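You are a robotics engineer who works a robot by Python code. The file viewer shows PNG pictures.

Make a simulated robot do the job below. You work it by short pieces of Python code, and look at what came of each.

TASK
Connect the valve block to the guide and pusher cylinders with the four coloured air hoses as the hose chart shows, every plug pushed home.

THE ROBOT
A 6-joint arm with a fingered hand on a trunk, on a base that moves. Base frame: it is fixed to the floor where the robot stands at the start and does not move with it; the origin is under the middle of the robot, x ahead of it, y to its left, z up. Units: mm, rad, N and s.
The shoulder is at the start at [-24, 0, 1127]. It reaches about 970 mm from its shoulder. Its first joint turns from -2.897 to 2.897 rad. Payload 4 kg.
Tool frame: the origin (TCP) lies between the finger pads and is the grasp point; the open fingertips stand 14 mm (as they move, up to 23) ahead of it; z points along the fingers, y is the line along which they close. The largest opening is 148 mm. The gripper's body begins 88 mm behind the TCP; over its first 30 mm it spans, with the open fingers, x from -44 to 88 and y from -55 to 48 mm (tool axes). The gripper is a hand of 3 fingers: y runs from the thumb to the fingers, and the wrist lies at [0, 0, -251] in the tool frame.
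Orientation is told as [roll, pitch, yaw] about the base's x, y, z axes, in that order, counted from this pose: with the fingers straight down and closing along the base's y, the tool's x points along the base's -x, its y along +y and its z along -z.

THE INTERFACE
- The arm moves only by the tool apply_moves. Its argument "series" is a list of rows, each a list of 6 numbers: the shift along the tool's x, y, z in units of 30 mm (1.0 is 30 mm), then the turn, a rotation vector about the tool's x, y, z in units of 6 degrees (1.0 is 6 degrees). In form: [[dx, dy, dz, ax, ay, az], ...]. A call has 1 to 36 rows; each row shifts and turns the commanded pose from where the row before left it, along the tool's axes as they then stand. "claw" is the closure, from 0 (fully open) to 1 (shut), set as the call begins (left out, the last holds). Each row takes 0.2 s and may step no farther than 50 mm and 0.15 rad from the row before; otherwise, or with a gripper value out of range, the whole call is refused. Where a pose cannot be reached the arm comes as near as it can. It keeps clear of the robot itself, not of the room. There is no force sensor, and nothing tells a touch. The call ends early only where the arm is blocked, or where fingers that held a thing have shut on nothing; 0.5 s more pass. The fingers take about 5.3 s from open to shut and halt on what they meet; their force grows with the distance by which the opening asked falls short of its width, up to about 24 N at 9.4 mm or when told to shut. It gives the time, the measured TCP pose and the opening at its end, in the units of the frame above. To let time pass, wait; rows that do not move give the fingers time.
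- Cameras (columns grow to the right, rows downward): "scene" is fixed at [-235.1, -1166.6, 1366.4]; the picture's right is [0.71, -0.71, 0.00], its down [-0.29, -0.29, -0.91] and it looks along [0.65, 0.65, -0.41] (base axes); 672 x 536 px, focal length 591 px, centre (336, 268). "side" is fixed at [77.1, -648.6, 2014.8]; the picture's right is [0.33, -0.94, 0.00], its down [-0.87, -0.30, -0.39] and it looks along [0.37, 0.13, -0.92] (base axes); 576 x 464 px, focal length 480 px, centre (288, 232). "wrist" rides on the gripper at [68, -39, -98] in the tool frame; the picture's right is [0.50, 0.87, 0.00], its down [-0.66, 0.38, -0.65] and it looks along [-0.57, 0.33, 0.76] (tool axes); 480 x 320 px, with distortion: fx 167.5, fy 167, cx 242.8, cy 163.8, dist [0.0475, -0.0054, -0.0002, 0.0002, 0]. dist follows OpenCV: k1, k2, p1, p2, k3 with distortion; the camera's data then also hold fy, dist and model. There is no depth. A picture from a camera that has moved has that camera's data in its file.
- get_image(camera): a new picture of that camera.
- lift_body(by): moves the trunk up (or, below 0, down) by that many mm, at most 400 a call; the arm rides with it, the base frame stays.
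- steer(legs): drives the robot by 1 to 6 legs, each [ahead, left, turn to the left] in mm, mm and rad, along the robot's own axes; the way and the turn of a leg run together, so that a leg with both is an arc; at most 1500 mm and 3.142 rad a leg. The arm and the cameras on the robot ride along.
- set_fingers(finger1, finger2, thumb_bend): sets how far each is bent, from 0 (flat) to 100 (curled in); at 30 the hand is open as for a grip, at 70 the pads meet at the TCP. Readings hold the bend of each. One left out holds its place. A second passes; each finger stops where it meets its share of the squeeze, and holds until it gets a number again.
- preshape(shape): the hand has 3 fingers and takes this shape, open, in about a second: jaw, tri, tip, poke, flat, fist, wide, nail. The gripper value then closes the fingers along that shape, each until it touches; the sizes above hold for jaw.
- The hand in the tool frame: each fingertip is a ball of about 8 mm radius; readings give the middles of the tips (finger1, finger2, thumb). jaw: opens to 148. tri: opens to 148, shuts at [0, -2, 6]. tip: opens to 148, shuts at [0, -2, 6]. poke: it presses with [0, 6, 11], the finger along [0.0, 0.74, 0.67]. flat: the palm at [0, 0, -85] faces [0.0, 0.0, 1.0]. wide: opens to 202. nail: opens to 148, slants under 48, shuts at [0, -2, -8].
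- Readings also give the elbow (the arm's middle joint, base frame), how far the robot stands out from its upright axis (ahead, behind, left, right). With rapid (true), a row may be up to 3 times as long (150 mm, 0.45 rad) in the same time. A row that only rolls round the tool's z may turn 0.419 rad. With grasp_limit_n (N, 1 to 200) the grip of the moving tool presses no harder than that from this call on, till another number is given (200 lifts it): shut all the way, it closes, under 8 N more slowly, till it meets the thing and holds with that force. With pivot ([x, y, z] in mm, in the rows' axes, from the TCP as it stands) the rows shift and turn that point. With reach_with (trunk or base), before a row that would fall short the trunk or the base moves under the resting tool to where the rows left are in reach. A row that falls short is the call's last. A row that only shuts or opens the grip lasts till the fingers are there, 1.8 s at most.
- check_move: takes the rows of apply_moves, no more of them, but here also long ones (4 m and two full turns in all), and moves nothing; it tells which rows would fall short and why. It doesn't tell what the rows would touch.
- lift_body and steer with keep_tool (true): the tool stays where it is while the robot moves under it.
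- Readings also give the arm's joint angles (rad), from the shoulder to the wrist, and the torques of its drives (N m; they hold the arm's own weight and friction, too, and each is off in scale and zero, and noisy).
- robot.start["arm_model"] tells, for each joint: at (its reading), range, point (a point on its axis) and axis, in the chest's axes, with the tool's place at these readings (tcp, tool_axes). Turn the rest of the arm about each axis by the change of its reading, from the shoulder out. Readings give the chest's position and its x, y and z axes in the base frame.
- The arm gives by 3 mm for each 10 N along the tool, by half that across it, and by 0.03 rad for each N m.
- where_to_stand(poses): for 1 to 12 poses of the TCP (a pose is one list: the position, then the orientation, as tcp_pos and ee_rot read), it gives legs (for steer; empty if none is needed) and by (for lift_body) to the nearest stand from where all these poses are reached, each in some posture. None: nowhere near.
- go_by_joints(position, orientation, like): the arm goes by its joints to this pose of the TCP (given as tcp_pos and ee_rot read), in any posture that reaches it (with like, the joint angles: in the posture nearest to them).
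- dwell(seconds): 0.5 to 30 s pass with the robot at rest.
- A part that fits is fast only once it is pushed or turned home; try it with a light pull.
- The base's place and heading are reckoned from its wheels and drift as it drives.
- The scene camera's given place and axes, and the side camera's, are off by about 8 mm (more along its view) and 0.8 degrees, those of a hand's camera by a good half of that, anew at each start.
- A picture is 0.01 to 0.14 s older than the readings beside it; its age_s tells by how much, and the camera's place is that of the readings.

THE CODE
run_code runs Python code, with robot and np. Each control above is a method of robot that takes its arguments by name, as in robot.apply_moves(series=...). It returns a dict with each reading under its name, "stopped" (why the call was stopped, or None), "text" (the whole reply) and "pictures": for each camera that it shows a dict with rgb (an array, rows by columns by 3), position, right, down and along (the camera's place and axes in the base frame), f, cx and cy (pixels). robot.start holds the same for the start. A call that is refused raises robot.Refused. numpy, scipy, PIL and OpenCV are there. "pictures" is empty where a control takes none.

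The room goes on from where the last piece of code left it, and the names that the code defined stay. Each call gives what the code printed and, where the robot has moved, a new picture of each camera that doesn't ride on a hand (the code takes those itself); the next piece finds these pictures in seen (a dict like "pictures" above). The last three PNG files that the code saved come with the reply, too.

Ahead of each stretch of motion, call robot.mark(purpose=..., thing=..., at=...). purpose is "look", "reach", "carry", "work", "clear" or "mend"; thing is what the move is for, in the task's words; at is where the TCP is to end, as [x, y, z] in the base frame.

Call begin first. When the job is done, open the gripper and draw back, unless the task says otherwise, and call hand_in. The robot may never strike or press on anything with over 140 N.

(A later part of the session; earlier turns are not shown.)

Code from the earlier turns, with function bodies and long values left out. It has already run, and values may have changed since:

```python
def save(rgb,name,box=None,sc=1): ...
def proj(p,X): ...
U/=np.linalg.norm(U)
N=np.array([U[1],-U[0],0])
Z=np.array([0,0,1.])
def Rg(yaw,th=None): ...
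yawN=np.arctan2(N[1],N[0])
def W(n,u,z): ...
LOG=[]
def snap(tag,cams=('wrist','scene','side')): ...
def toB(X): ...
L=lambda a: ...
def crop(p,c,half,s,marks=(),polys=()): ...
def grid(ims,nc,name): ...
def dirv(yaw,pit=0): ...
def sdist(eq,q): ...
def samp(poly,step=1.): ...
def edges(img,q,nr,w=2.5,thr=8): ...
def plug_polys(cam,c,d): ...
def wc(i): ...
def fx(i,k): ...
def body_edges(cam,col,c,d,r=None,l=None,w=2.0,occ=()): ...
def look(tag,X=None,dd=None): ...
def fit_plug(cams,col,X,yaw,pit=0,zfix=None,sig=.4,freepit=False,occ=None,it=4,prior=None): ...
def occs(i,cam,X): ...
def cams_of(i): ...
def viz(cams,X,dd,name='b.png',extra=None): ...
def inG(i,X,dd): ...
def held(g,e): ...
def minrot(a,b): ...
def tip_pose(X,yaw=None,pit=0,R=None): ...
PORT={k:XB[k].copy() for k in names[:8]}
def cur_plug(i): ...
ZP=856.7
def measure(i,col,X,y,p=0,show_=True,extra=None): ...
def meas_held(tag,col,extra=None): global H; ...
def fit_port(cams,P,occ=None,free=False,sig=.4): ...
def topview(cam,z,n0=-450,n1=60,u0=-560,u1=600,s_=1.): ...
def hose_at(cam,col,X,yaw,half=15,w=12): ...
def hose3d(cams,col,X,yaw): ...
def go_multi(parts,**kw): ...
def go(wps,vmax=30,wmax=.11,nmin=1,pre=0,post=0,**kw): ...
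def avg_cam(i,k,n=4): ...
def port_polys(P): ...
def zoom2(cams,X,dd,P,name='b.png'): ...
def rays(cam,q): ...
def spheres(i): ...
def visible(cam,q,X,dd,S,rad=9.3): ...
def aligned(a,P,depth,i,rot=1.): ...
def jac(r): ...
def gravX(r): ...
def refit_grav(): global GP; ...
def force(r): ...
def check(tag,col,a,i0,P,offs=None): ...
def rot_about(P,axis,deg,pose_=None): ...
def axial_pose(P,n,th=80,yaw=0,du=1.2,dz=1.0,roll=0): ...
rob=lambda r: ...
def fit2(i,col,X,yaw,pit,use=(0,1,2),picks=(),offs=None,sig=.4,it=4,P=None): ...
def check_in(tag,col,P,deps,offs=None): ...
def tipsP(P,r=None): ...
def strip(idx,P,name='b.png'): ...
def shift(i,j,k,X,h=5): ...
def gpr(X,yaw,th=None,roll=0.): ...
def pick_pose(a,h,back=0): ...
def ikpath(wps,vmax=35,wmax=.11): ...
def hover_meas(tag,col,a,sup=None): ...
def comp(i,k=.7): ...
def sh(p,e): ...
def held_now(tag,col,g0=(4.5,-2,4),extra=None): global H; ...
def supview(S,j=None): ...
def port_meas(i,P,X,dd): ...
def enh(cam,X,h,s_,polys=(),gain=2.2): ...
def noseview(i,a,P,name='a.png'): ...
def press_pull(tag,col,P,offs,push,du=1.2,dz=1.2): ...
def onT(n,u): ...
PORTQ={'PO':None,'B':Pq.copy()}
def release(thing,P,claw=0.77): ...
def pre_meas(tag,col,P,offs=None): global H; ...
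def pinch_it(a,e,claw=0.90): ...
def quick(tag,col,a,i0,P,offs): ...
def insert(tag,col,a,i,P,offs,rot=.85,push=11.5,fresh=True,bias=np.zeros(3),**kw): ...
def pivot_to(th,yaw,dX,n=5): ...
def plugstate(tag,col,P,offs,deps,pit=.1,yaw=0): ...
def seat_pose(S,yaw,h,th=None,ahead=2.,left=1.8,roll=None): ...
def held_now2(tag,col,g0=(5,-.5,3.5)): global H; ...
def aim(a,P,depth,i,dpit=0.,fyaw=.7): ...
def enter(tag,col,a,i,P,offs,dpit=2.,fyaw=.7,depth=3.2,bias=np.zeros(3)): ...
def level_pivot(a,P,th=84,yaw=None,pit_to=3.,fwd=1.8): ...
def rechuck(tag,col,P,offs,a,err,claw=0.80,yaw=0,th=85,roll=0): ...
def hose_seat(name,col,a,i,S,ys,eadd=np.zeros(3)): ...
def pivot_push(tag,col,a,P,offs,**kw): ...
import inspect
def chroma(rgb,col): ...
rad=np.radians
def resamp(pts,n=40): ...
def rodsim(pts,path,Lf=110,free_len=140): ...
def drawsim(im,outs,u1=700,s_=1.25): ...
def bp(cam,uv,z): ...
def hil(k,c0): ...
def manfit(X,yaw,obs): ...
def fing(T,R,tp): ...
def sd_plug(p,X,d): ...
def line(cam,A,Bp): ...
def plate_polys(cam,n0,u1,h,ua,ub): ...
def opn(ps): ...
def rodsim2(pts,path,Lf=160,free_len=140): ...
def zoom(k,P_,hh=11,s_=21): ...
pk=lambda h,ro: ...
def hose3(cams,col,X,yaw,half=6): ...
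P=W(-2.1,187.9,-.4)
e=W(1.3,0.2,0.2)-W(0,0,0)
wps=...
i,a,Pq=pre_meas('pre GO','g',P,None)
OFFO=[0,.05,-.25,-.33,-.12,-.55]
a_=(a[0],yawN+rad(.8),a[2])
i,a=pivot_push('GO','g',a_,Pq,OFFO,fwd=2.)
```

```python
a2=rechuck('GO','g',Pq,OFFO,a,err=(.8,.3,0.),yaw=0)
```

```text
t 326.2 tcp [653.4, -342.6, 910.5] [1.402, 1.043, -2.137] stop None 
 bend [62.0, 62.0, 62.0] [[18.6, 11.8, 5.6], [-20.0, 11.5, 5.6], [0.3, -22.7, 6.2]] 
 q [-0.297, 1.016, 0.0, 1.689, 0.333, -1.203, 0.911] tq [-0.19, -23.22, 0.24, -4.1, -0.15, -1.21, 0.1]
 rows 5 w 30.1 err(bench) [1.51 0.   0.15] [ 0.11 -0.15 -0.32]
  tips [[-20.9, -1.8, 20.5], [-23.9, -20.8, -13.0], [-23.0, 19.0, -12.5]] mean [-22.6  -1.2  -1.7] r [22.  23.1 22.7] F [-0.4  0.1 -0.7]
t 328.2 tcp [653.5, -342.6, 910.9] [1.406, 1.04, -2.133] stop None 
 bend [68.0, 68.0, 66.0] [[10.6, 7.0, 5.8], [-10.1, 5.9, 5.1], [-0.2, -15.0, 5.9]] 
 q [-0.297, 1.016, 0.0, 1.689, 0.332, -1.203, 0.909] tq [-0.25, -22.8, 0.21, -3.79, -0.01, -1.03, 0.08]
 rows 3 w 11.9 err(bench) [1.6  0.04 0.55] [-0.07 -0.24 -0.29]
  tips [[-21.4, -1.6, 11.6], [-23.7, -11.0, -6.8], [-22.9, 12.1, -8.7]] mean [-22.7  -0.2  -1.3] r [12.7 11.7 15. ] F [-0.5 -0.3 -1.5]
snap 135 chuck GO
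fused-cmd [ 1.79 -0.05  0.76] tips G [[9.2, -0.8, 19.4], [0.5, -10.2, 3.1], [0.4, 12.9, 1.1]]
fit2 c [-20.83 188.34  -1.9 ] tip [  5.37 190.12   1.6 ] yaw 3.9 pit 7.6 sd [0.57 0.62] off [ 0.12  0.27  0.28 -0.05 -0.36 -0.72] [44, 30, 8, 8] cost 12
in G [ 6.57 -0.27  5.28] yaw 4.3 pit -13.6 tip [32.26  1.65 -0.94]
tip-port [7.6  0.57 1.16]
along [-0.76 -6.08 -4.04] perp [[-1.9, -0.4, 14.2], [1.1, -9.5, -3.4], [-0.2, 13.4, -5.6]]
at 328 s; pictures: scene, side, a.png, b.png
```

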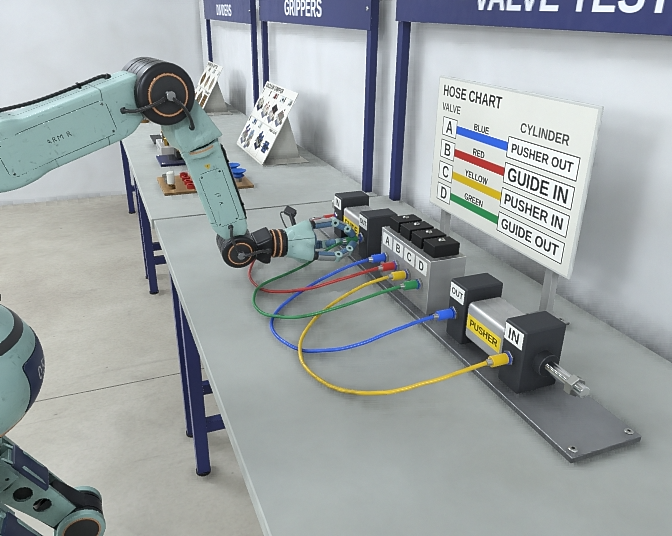

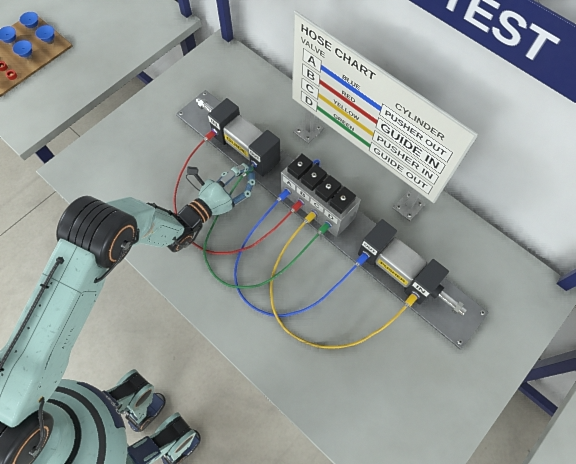

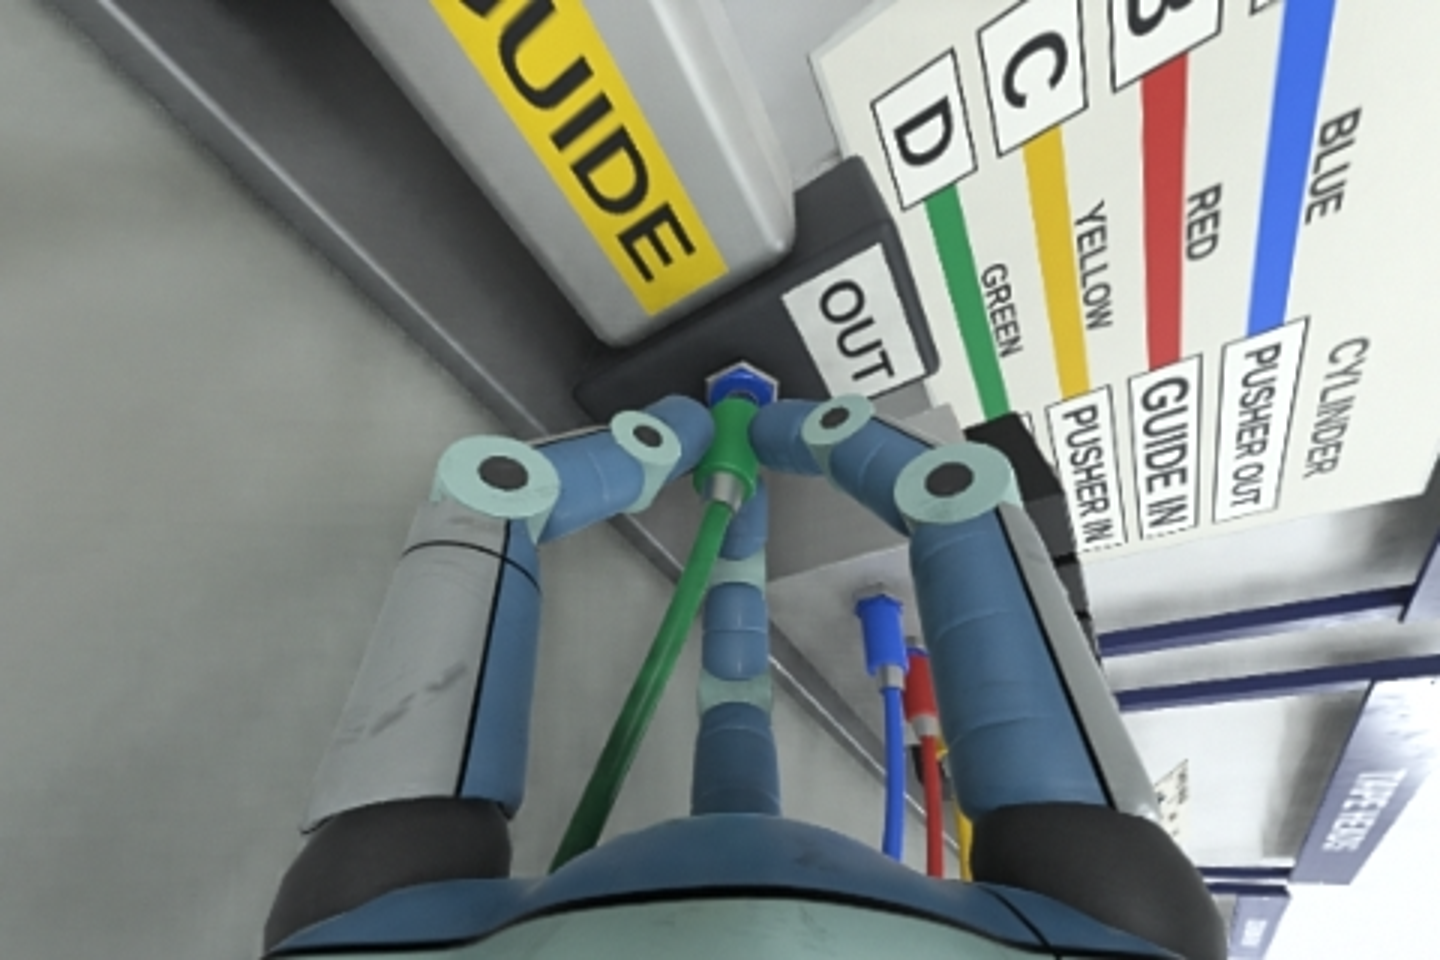

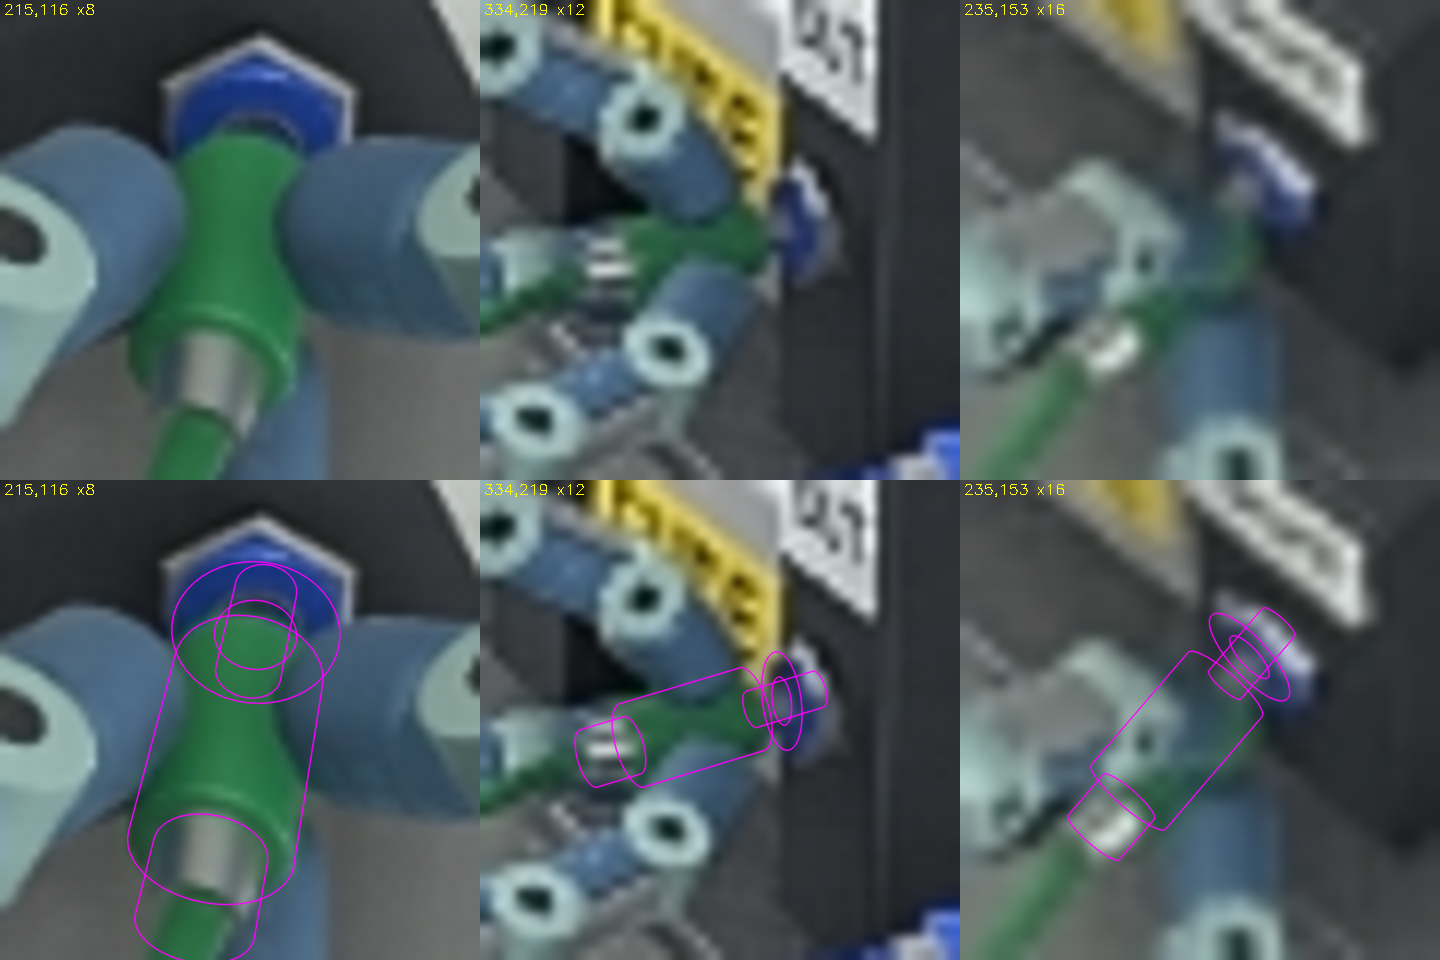

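```python
exec(inspect.getsource(press_pull).replace('def press_pull','def press_pull2').replace('lag+7','lag+8.5'))
press_pull2('GO','g',Pq,OFFO,17.6,du=1.5,dz=2.6)
```

```text
t 329.3 tcp [662.4, -344.9, 912.4] [1.4, 1.041, -2.141] stop None 
 bend [68.0, 68.0, 66.0] [[9.2, 7.6, 5.2], [-10.1, 5.9, 5.1], [-0.6, -13.9, 5.2]] 
 q [-0.293, 1.023, 0.0, 1.648, 0.335, -1.166, 0.897] tq [0.43, -25.95, 0.3, -10.75, -0.7, -1.23, 0.03]
 rows 4 w 13.3 err(bench) [-6.92  0.02 -0.55] [ 0.01 -0.07 -0.45]
  tips [[-13.0, -1.4, 12.2], [-14.7, -9.5, -5.3], [-14.5, 12.4, -7.0]] mean [-14.1   0.5  -0. ] r [11.9 11.7 13.9] F [19.9  2.5 -2.1]
snap 136 press GO
fused-cmd [-6.35  0.34 -0.42] tips G [[8.3, -2.0, 18.8], [0.5, -10.2, 3.1], [-0.1, 11.7, 1.5]]
fit2 c [-13.98 189.    -0.96] tip [ 12.46 189.78   0.67] yaw 1.7 pit 3.5 sd [0.54 0.62] off [ 0.33  0.88  0.2  -0.16 -0.03 -0.82] [42, 32, 7, 4] cost 19
  tip-port [14.68  0.23  0.23]
tips [[-12.4, -1.0, 12.3], [-14.1, -9.2, -5.2], [-14.0, 12.7, -6.9]]
t 330.4 tcp [660.4, -343.6, 912.4] [1.403, 1.043, -2.136] stop None 
 bend [68.0, 68.0, 66.0] [[10.9, 7.3, 5.9], [-10.1, 5.9, 5.1], [-0.6, -13.9, 5.2]] 
 q [-0.297, 1.016, 0.0, 1.67, 0.337, -1.185, 0.904] tq [-2.84, -21.07, 0.18, -1.38, -0.13, -1.13, 0.02]
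 rows 3 w 12.5 err(bench) [ 5.57  0.41 -0.55] [ 0.11 -0.18 -0.31]
  tips [[-14.6, 0.1, 13.5], [-17.0, -9.1, -5.3], [-16.9, 12.8, -6.9]] mean [-16.2   1.3   0.4] r [13.1 11.7 13.9] F [-10.6   0.3  -0.2]
snap 137 pull GO
fused-cmd [ 5.79  0.51 -0.65] tips G [[9.5, -0.9, 19.7], [0.5, -10.2, 3.1], [-0.1, 11.7, 1.5]]
fit2 c [-14.3  188.74  -1.17] tip [ 12.11 189.87   0.7 ] yaw 2.4 pit 4.0 sd [0.51 0.58] off [ 0.62  1.08  0.21  0.   -0.12 -0.98] [42, 31, 8, 7] cost 15
  tip-port [14.33  0.31  0.26]
tips [[-14.3, 0.2, 13.4], [-16.8, -9.0, -5.4], [-16.7, 12.9, -7.1]]
shift px [-0.12 -0.06] along N mm -0.26866758215095415
at 330 s; pictures: scene, side, a.png, b.png, c.png
```

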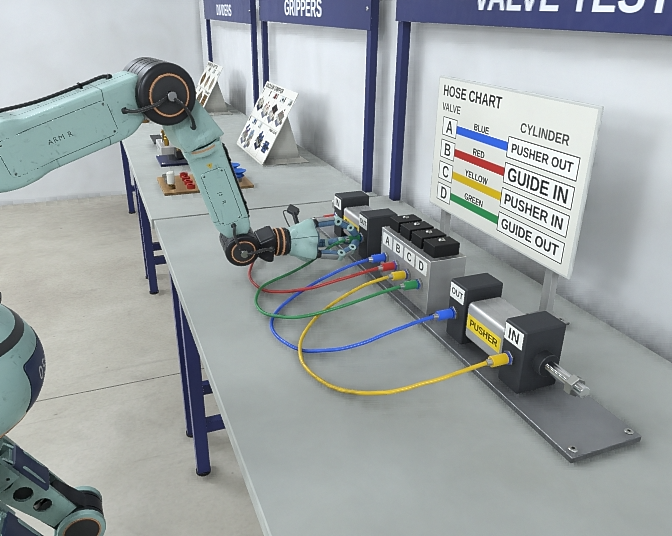

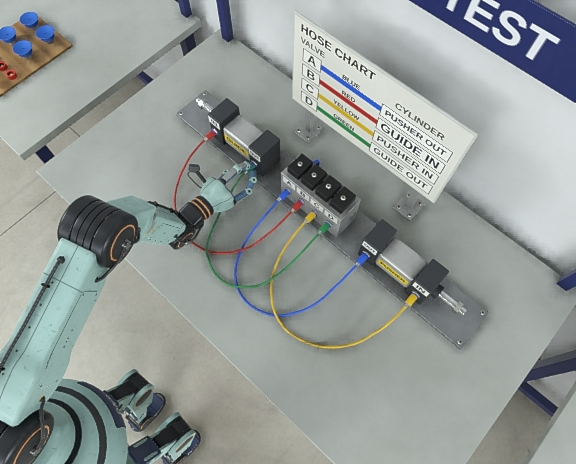

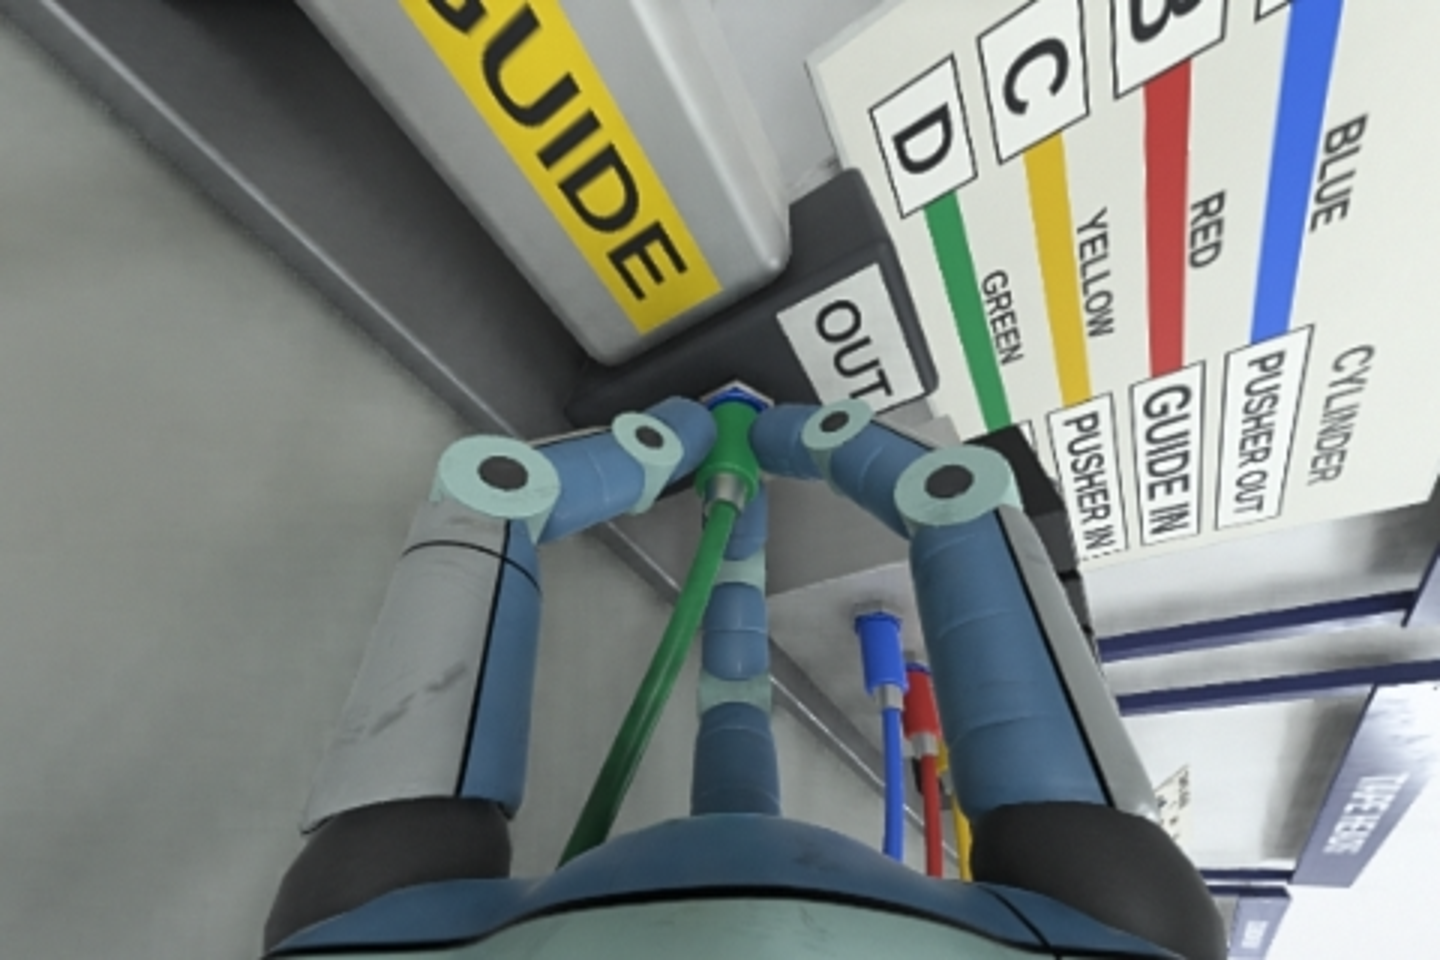

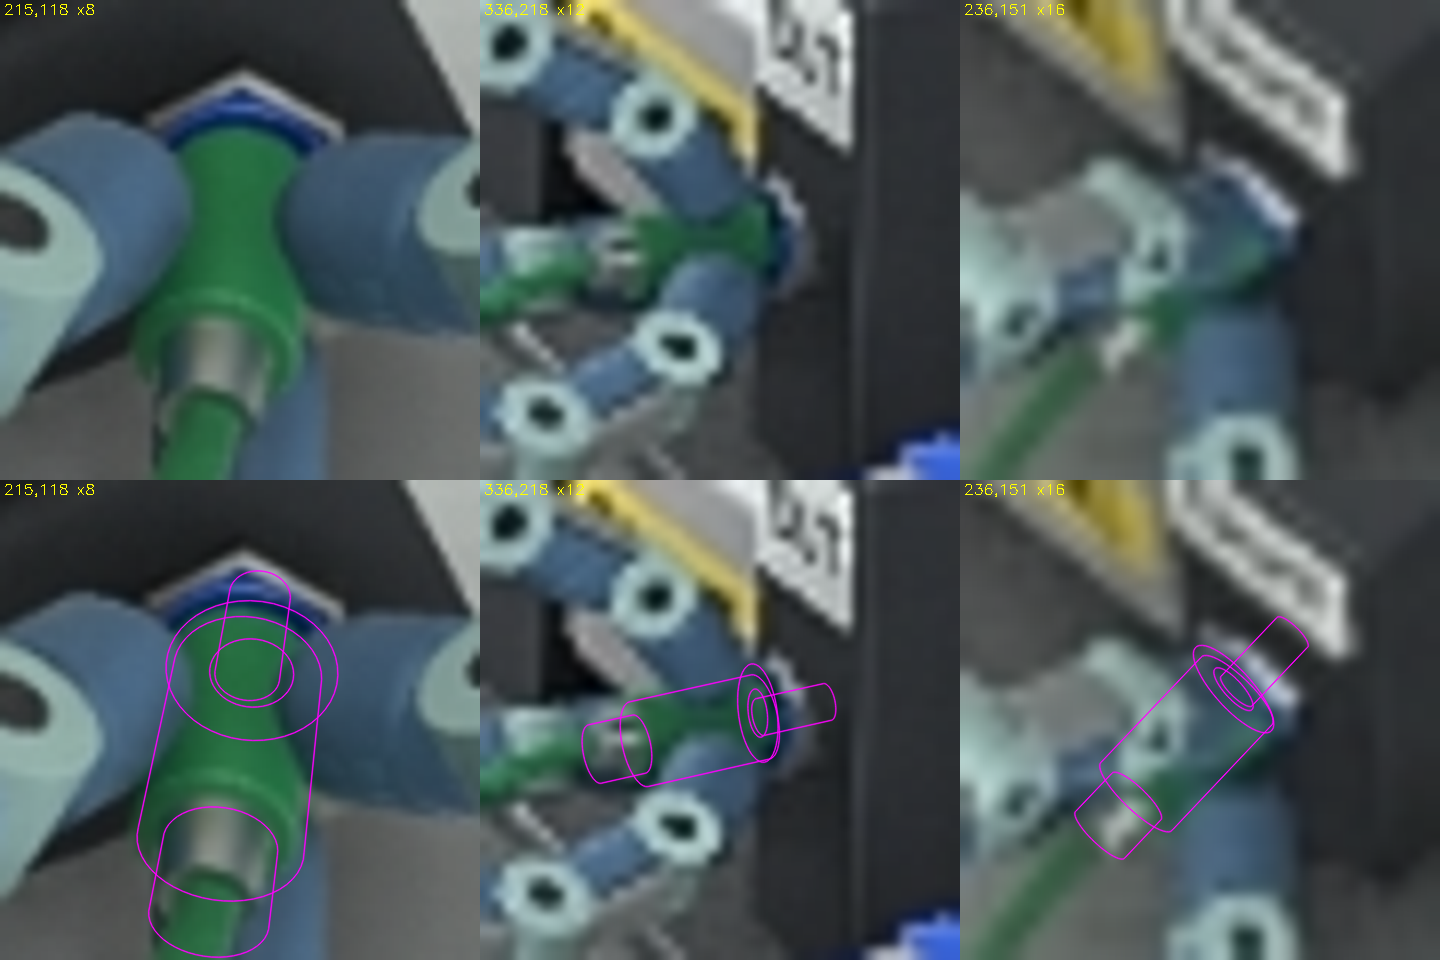

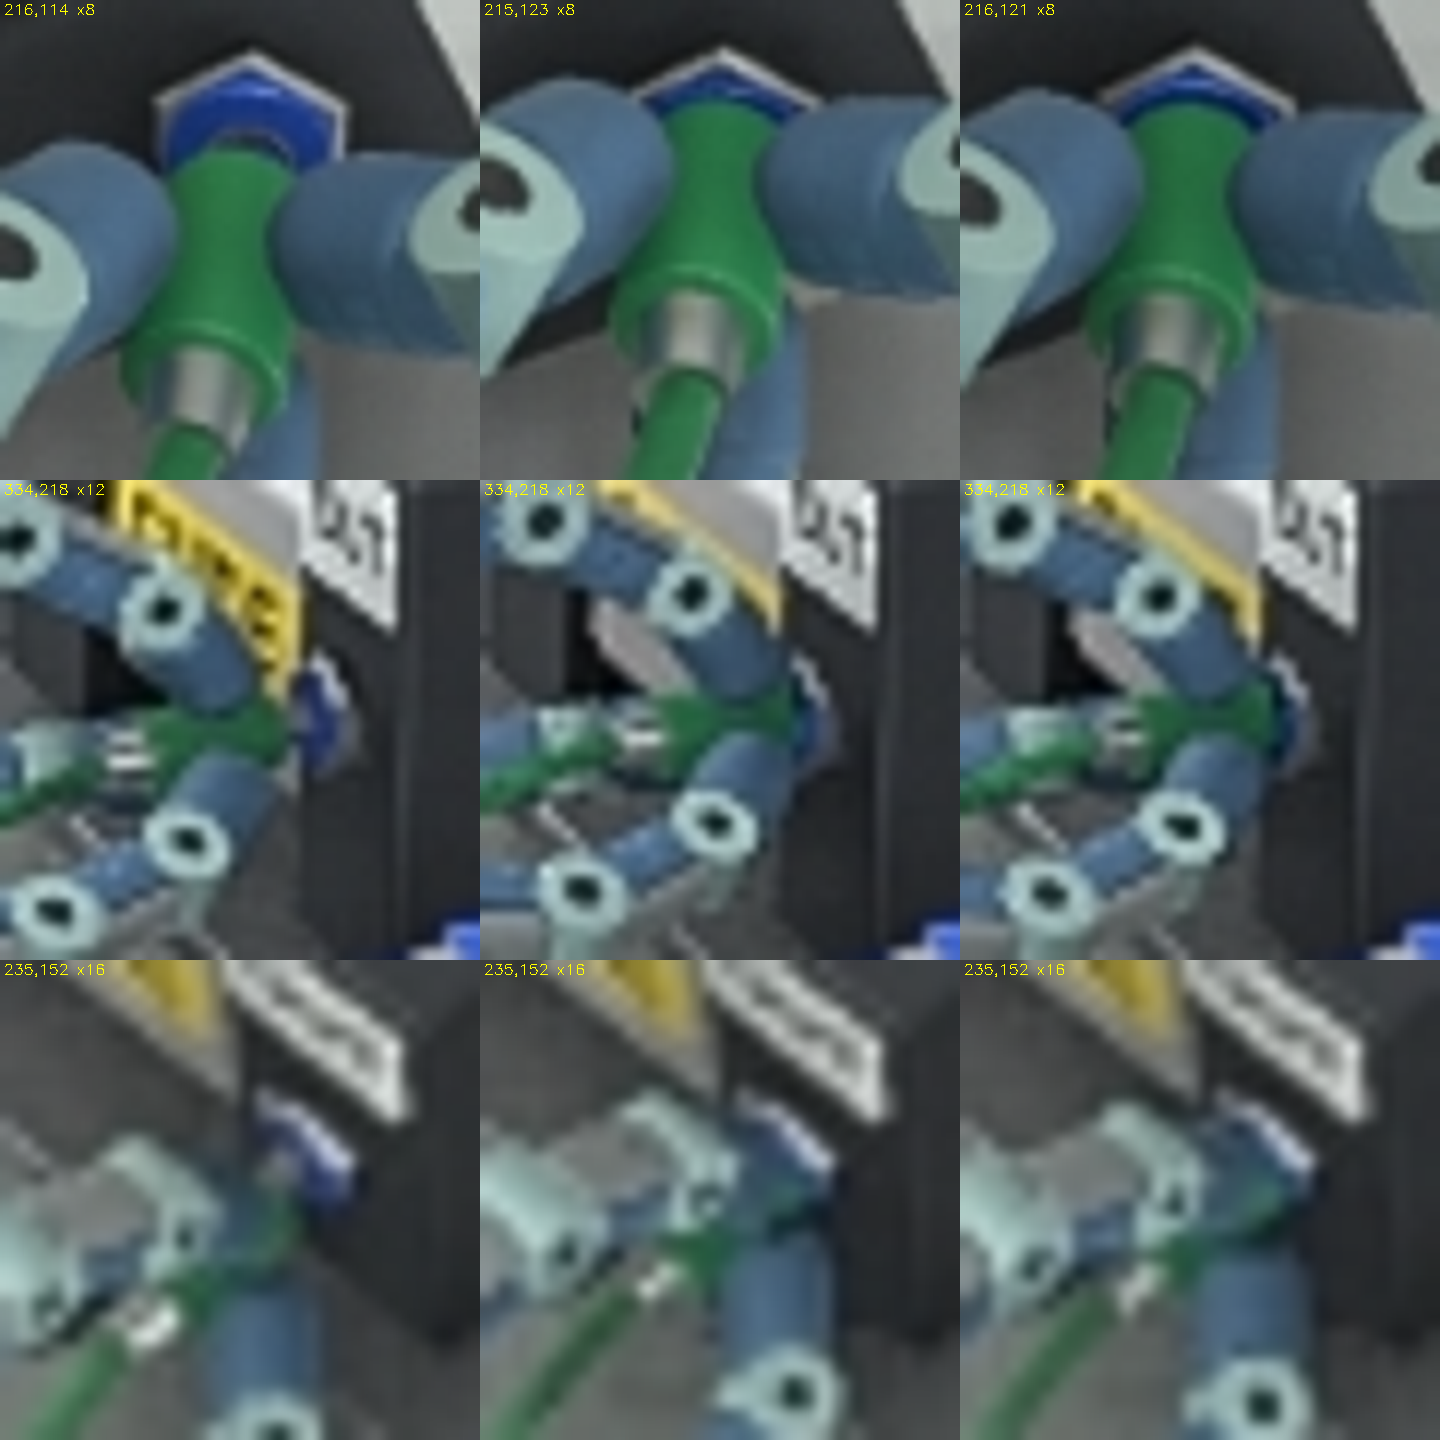

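```python
wl=[gpr(Pq-30*N+16*Z,yawN,81),gpr(Pq-72*N+66*Z,yawN,71)]
wf=[gpr(W(-220,225,185),yawN+rad(6),58)]
ikpath(wl+wf)
w1=release('green hose plug',Pq,claw=0.80)
robot.mark(purpose='clear',thing='green hose plug',at=L(wf[0][0]))
go(wl,vmax=25);snap('clear GO');j=len(LOG)-1
go(wf,vmax=16,claw=0.0)
snap('final');i=len(LOG)-1
save(topview(fx(i,'side'),ZP,u0=-500,u1=600,n1=120,s_=1.25),'a.png')
names=['GI','GO','A','B','C','D','PO','PI'];cols='rgbrygby'
grid([crop(fx(i,'scene'),proj(fx(i,'scene'),PORT[k]-12*N),18,10) for k in names],4,'b.png')
grid([crop(fx(i,'side'),proj(fx(i,'side'),PORT[k]-12*N),15,12) for k in names],4,'c.png')
for k,c in zip(names,cols):
    print(k,end=' ');fit_plug([fx(i,'scene'),fx(i,'side')],c,PORT[k]-12*N,yawN,0.)
```

```text
rows 10 err 0.0 min [-0.49  0.09  0.    1.74  0.34 -1.14  0.38] max [-0.3   0.94  0.    2.25  0.89 -0.48  0.9 ] step [0.03 0.13 0.   0.09 0.1  0.12 0.09]
t 331.4 tcp [659.0, -342.4, 913.7] [1.402, 1.039, -2.136] stop None 
 bend [62.0, 62.0, 62.0] [[18.8, 12.3, 6.2], [-20.3, 11.1, 6.1], [0.0, -22.4, 5.3]] 
 q [-0.297, 1.014, 0.0, 1.67, 0.337, -1.183, 0.902] tq [-0.43, -23.52, 0.26, -4.76, -0.1, -1.26, 0.07]
 rows 3 w 29.6 err(bench) [-0.19  0.94  0.75] [-0.11 -0.11 -0.26]
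  tips [[-15.2, 0.4, 24.0], [-18.3, -18.2, -10.2], [-18.9, 21.0, -9.4]] mean [-17.5   1.    1.5] r [22.5 23.1 22.4] F [ 0.9 -0.1 -0.6]
t 332.8 tcp [613.2, -323.3, 987.4] [0.979, 0.955, -2.49] stop None 
 bend [62.0, 62.0, 62.0] [[18.8, 12.3, 6.2], [-19.7, 11.9, 5.8], [0.0, -22.4, 5.3]] 
 q [-0.33, 0.654, 0.0, 1.937, 0.445, -0.866, 0.812] tq [-0.4, -19.91, 0.13, -5.46, -0.05, -1.06, 0.02]
 rows 5 w 30.1 err(bench) [ 1.9   0.63 -0.36] [-0.4  -0.2  -0.02]
snap 138 clear GO
t 336.1 tcp [494.2, -230.4, 1106.1] [0.673, 0.828, -2.63] stop None 
 bend [30.0, 30.0, 30.0] [[71.4, 40.6, 5.8], [-70.9, 40.5, 6.6], [-0.6, -82.5, 6.0]] 
 q [-0.504, 0.101, 0.0, 2.25, 0.904, -0.49, 0.375] tq [-0.3, -12.6, 0.3, -6.68, -0.2, -0.86, 0.05]
 rows 15 w 147.7 err(bench) [-1.05  2.33 -0.58] [ 0.19 -0.05 -0.31]
snap 139 final
GI plug [ 725.57 -211.8   911.32] [-17.2  337.51   0.28] yaw 0.7931081727910322 pit 1.809058749898431e-06 off [-0.12  0.04  0.11 -0.09] [18, 16]
GO plug [ 665.65 -348.53  910.73] [-16.97 188.22  -0.31] yaw -0.31721298024945516 pit 0.00038459691677674687 off [-0.08  0.03  0.08 -0.06] [22, 18]
A plug [ 620.47 -460.71  911.76] [-13.13  67.34   0.72] yaw -0.8582416605502275 pit -0.00016405755451551275 off [-0.06  0.01  0.07 -0.03] [25, 19]
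B plug [ 599.01 -501.53  911.96] [-16.34  21.34   0.92] yaw -0.4414831494418668 pit -0.00013355768849303387 off [-0.11  0.04  0.12 -0.09] [24, 19]
C plug [ 580.96 -543.07  911.75] [-16.12 -23.96   0.71] yaw -1.2578362395587046 pit -1.9592300343895792e-05 off [-0.15  0.05  0.17 -0.13] [27, 18]
D plug [ 563.16 -585.16  911.39] [-15.46 -69.64   0.35] yaw 0.09766003785212476 pit -0.0001360634390591913 off [-0.13  0.05  0.15 -0.12] [28, 19]
PO plug [ 516.88 -697.89  911.67] [ -12.41 -191.47    0.63] yaw 0.6987682968671017 pit 0.0005510208057574374 off [-0.24  0.04  0.41 -0.12] [30, 21]
PI plug [ 454.2  -832.74  910.75] [ -15.46 -340.15   -0.29] yaw 1.016114918307435 pit -0.00012784912844861045 off [-0.13  0.04  0.2  -0.13] [39, 21]
at 336 s; pictures: scene, side, a.png, b.png, c.png
```

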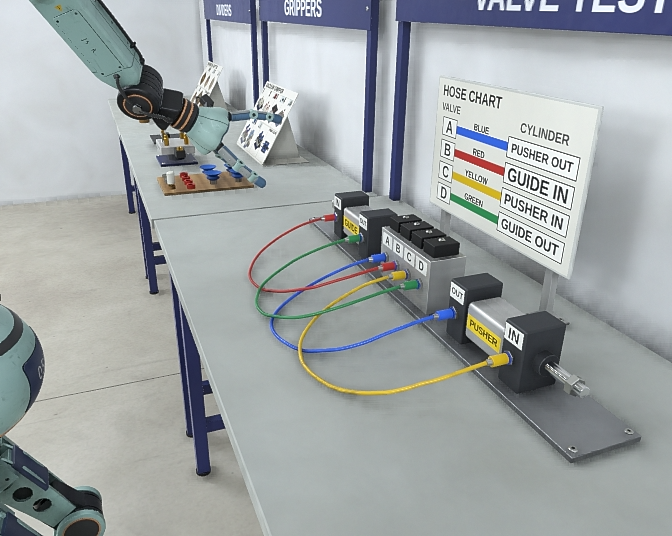

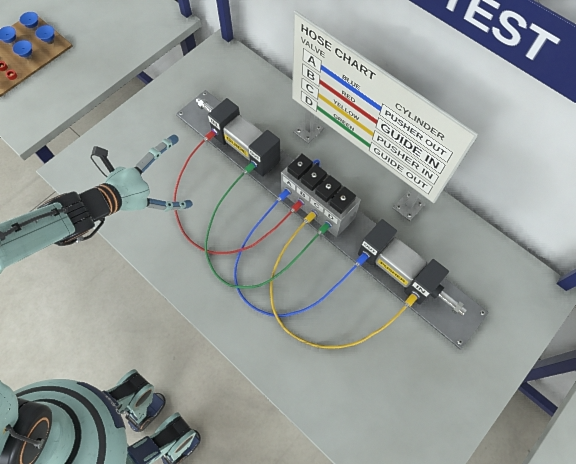

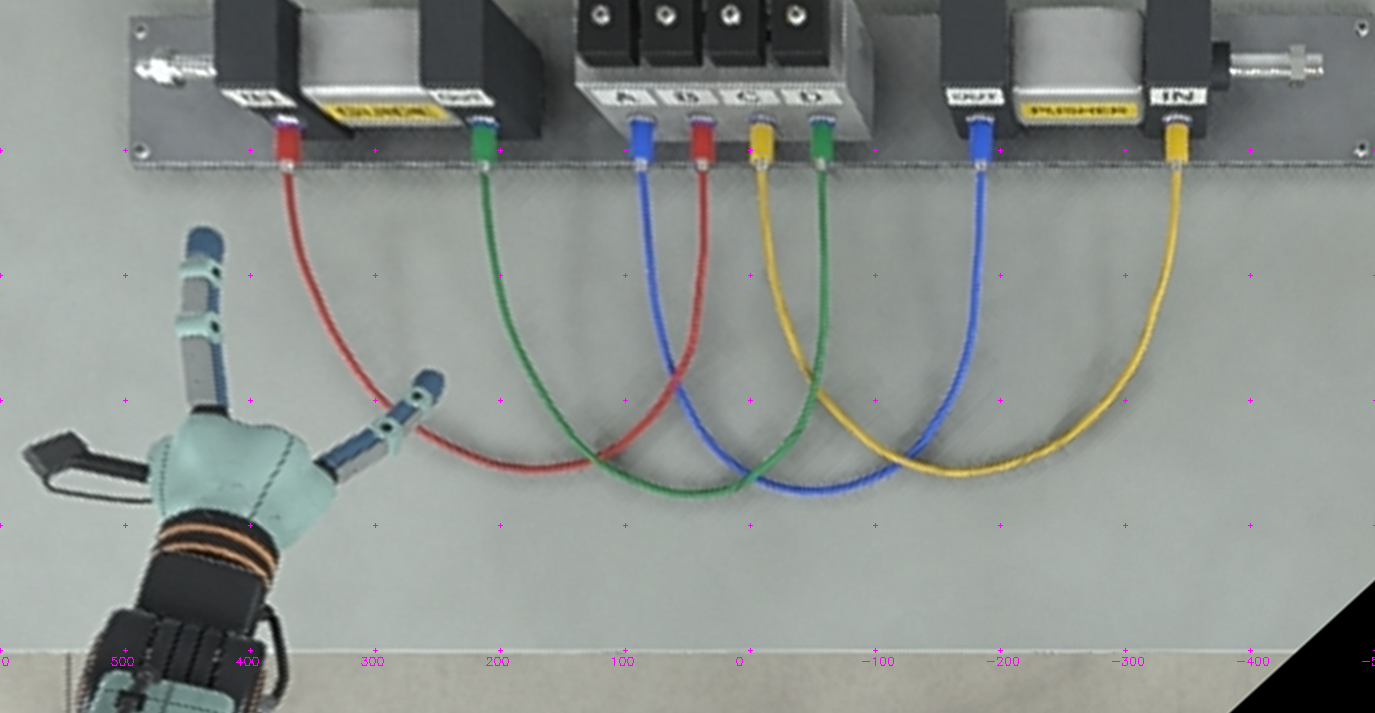

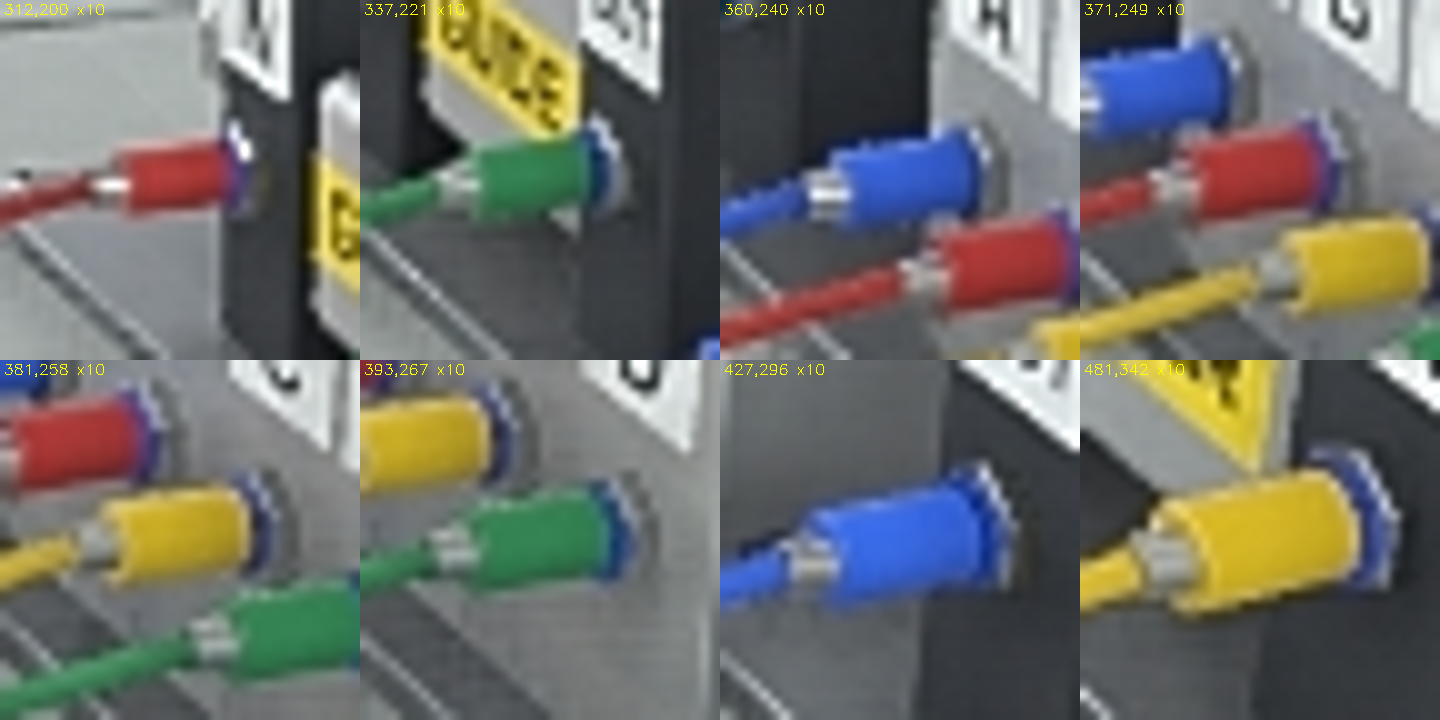

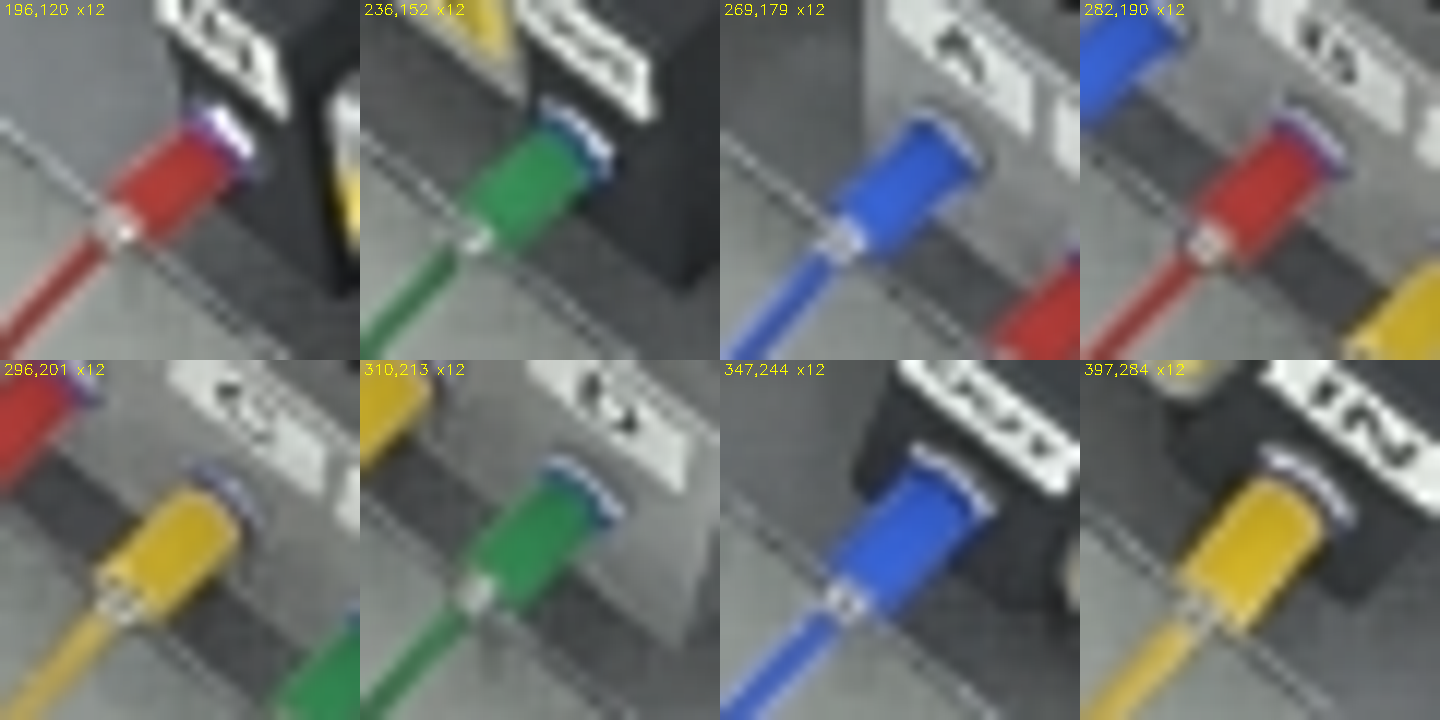

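```python
rows_=[]
for c in ('scene','side'):
    A0=np.array(robot.start['pictures'][c]['rgb']);A1=LOG[i][c]['rgb'];g_=np.median(A0.reshape(-1,3),0)/np.median(A1.reshape(-1,3),0)
    df=np.clip(np.abs(A0.astype(float)-A1*g_)*3,0,255).astype(np.uint8);save(np.hstack([A0,df]),'a.png' if c=='scene' else 'b.png')
save(LOG[j]['wrist']['rgb'],'c.png',None,3)
```

```text
at 336 s; pictures: a.png, b.png, c.png
```

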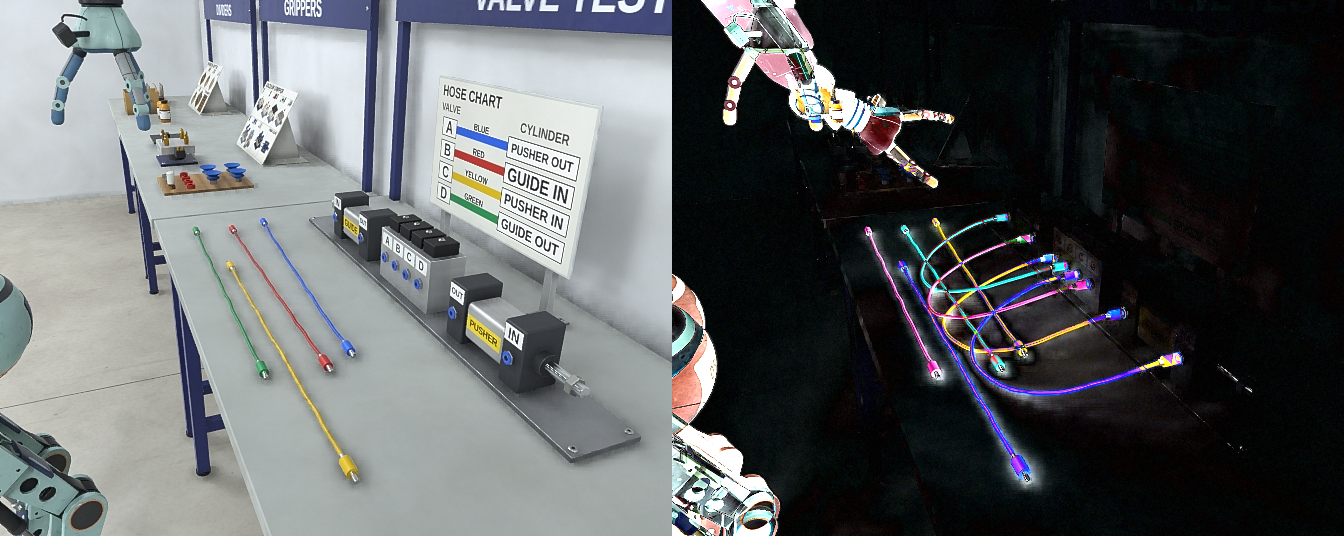

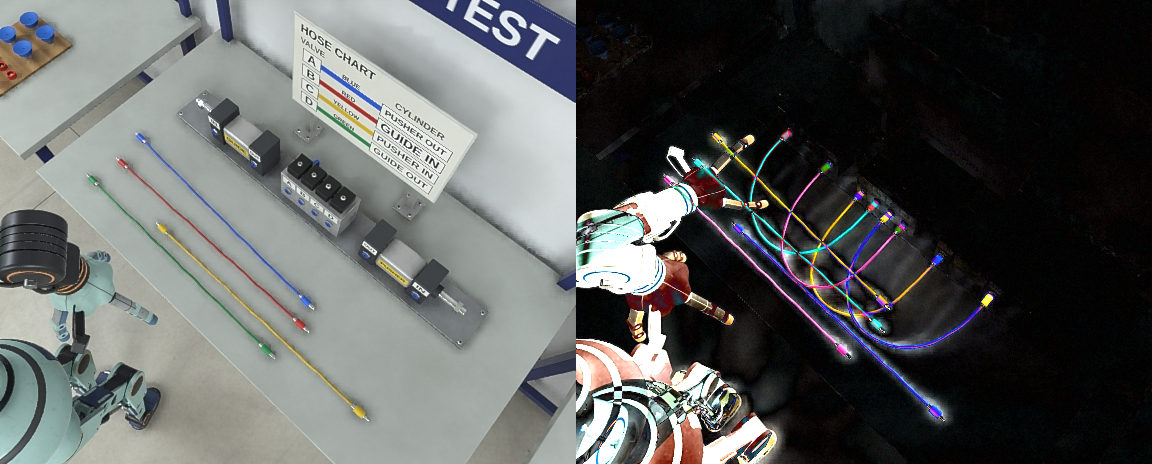

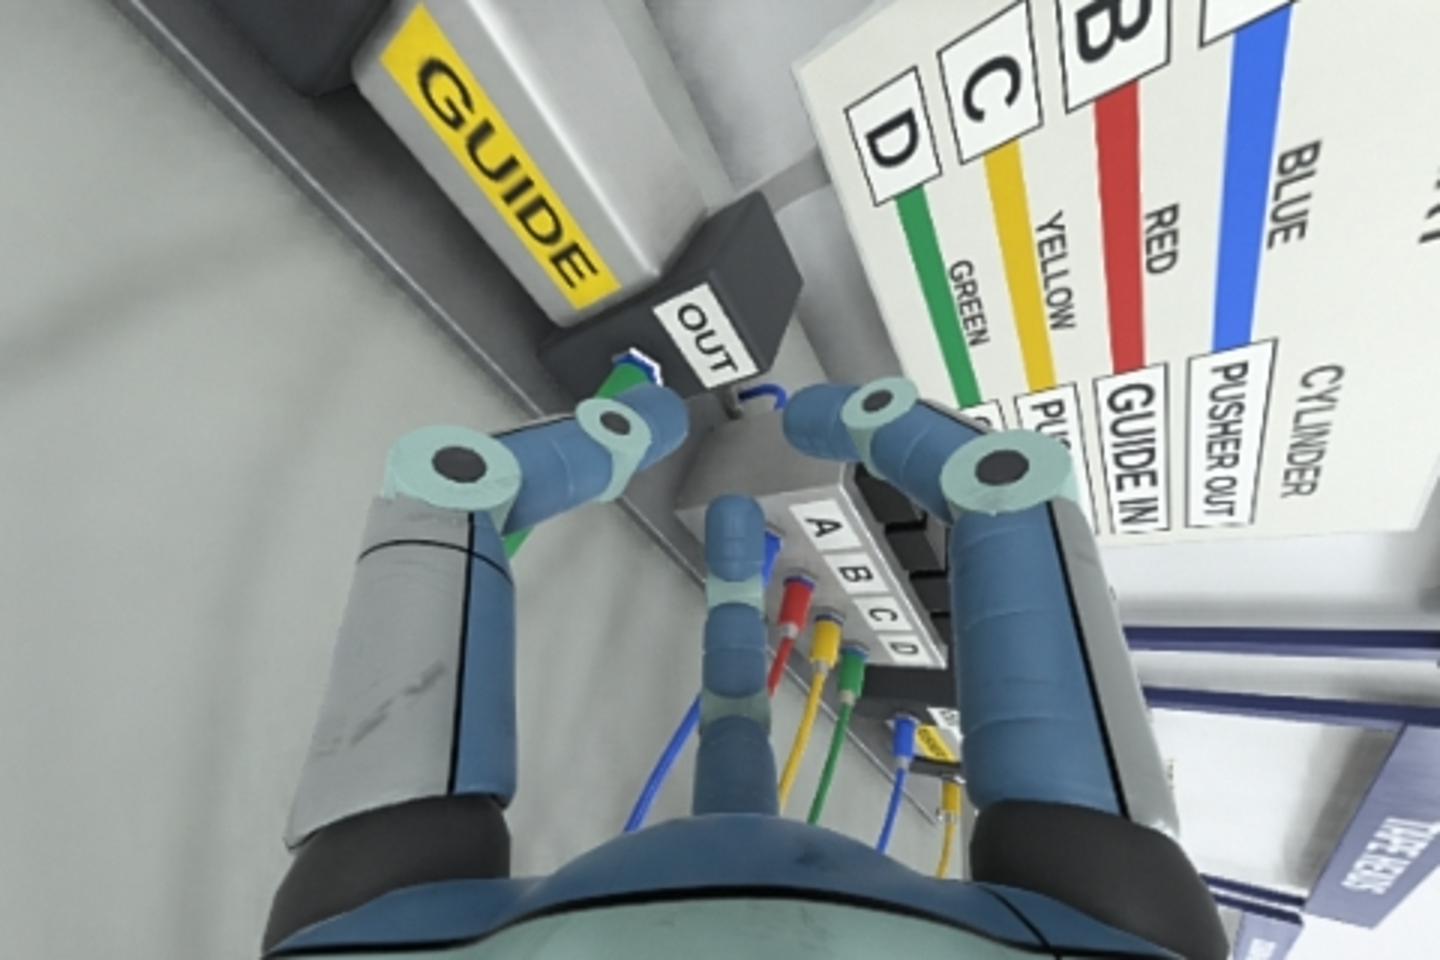

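Request:
hand_in()

```text
Handed in.
```

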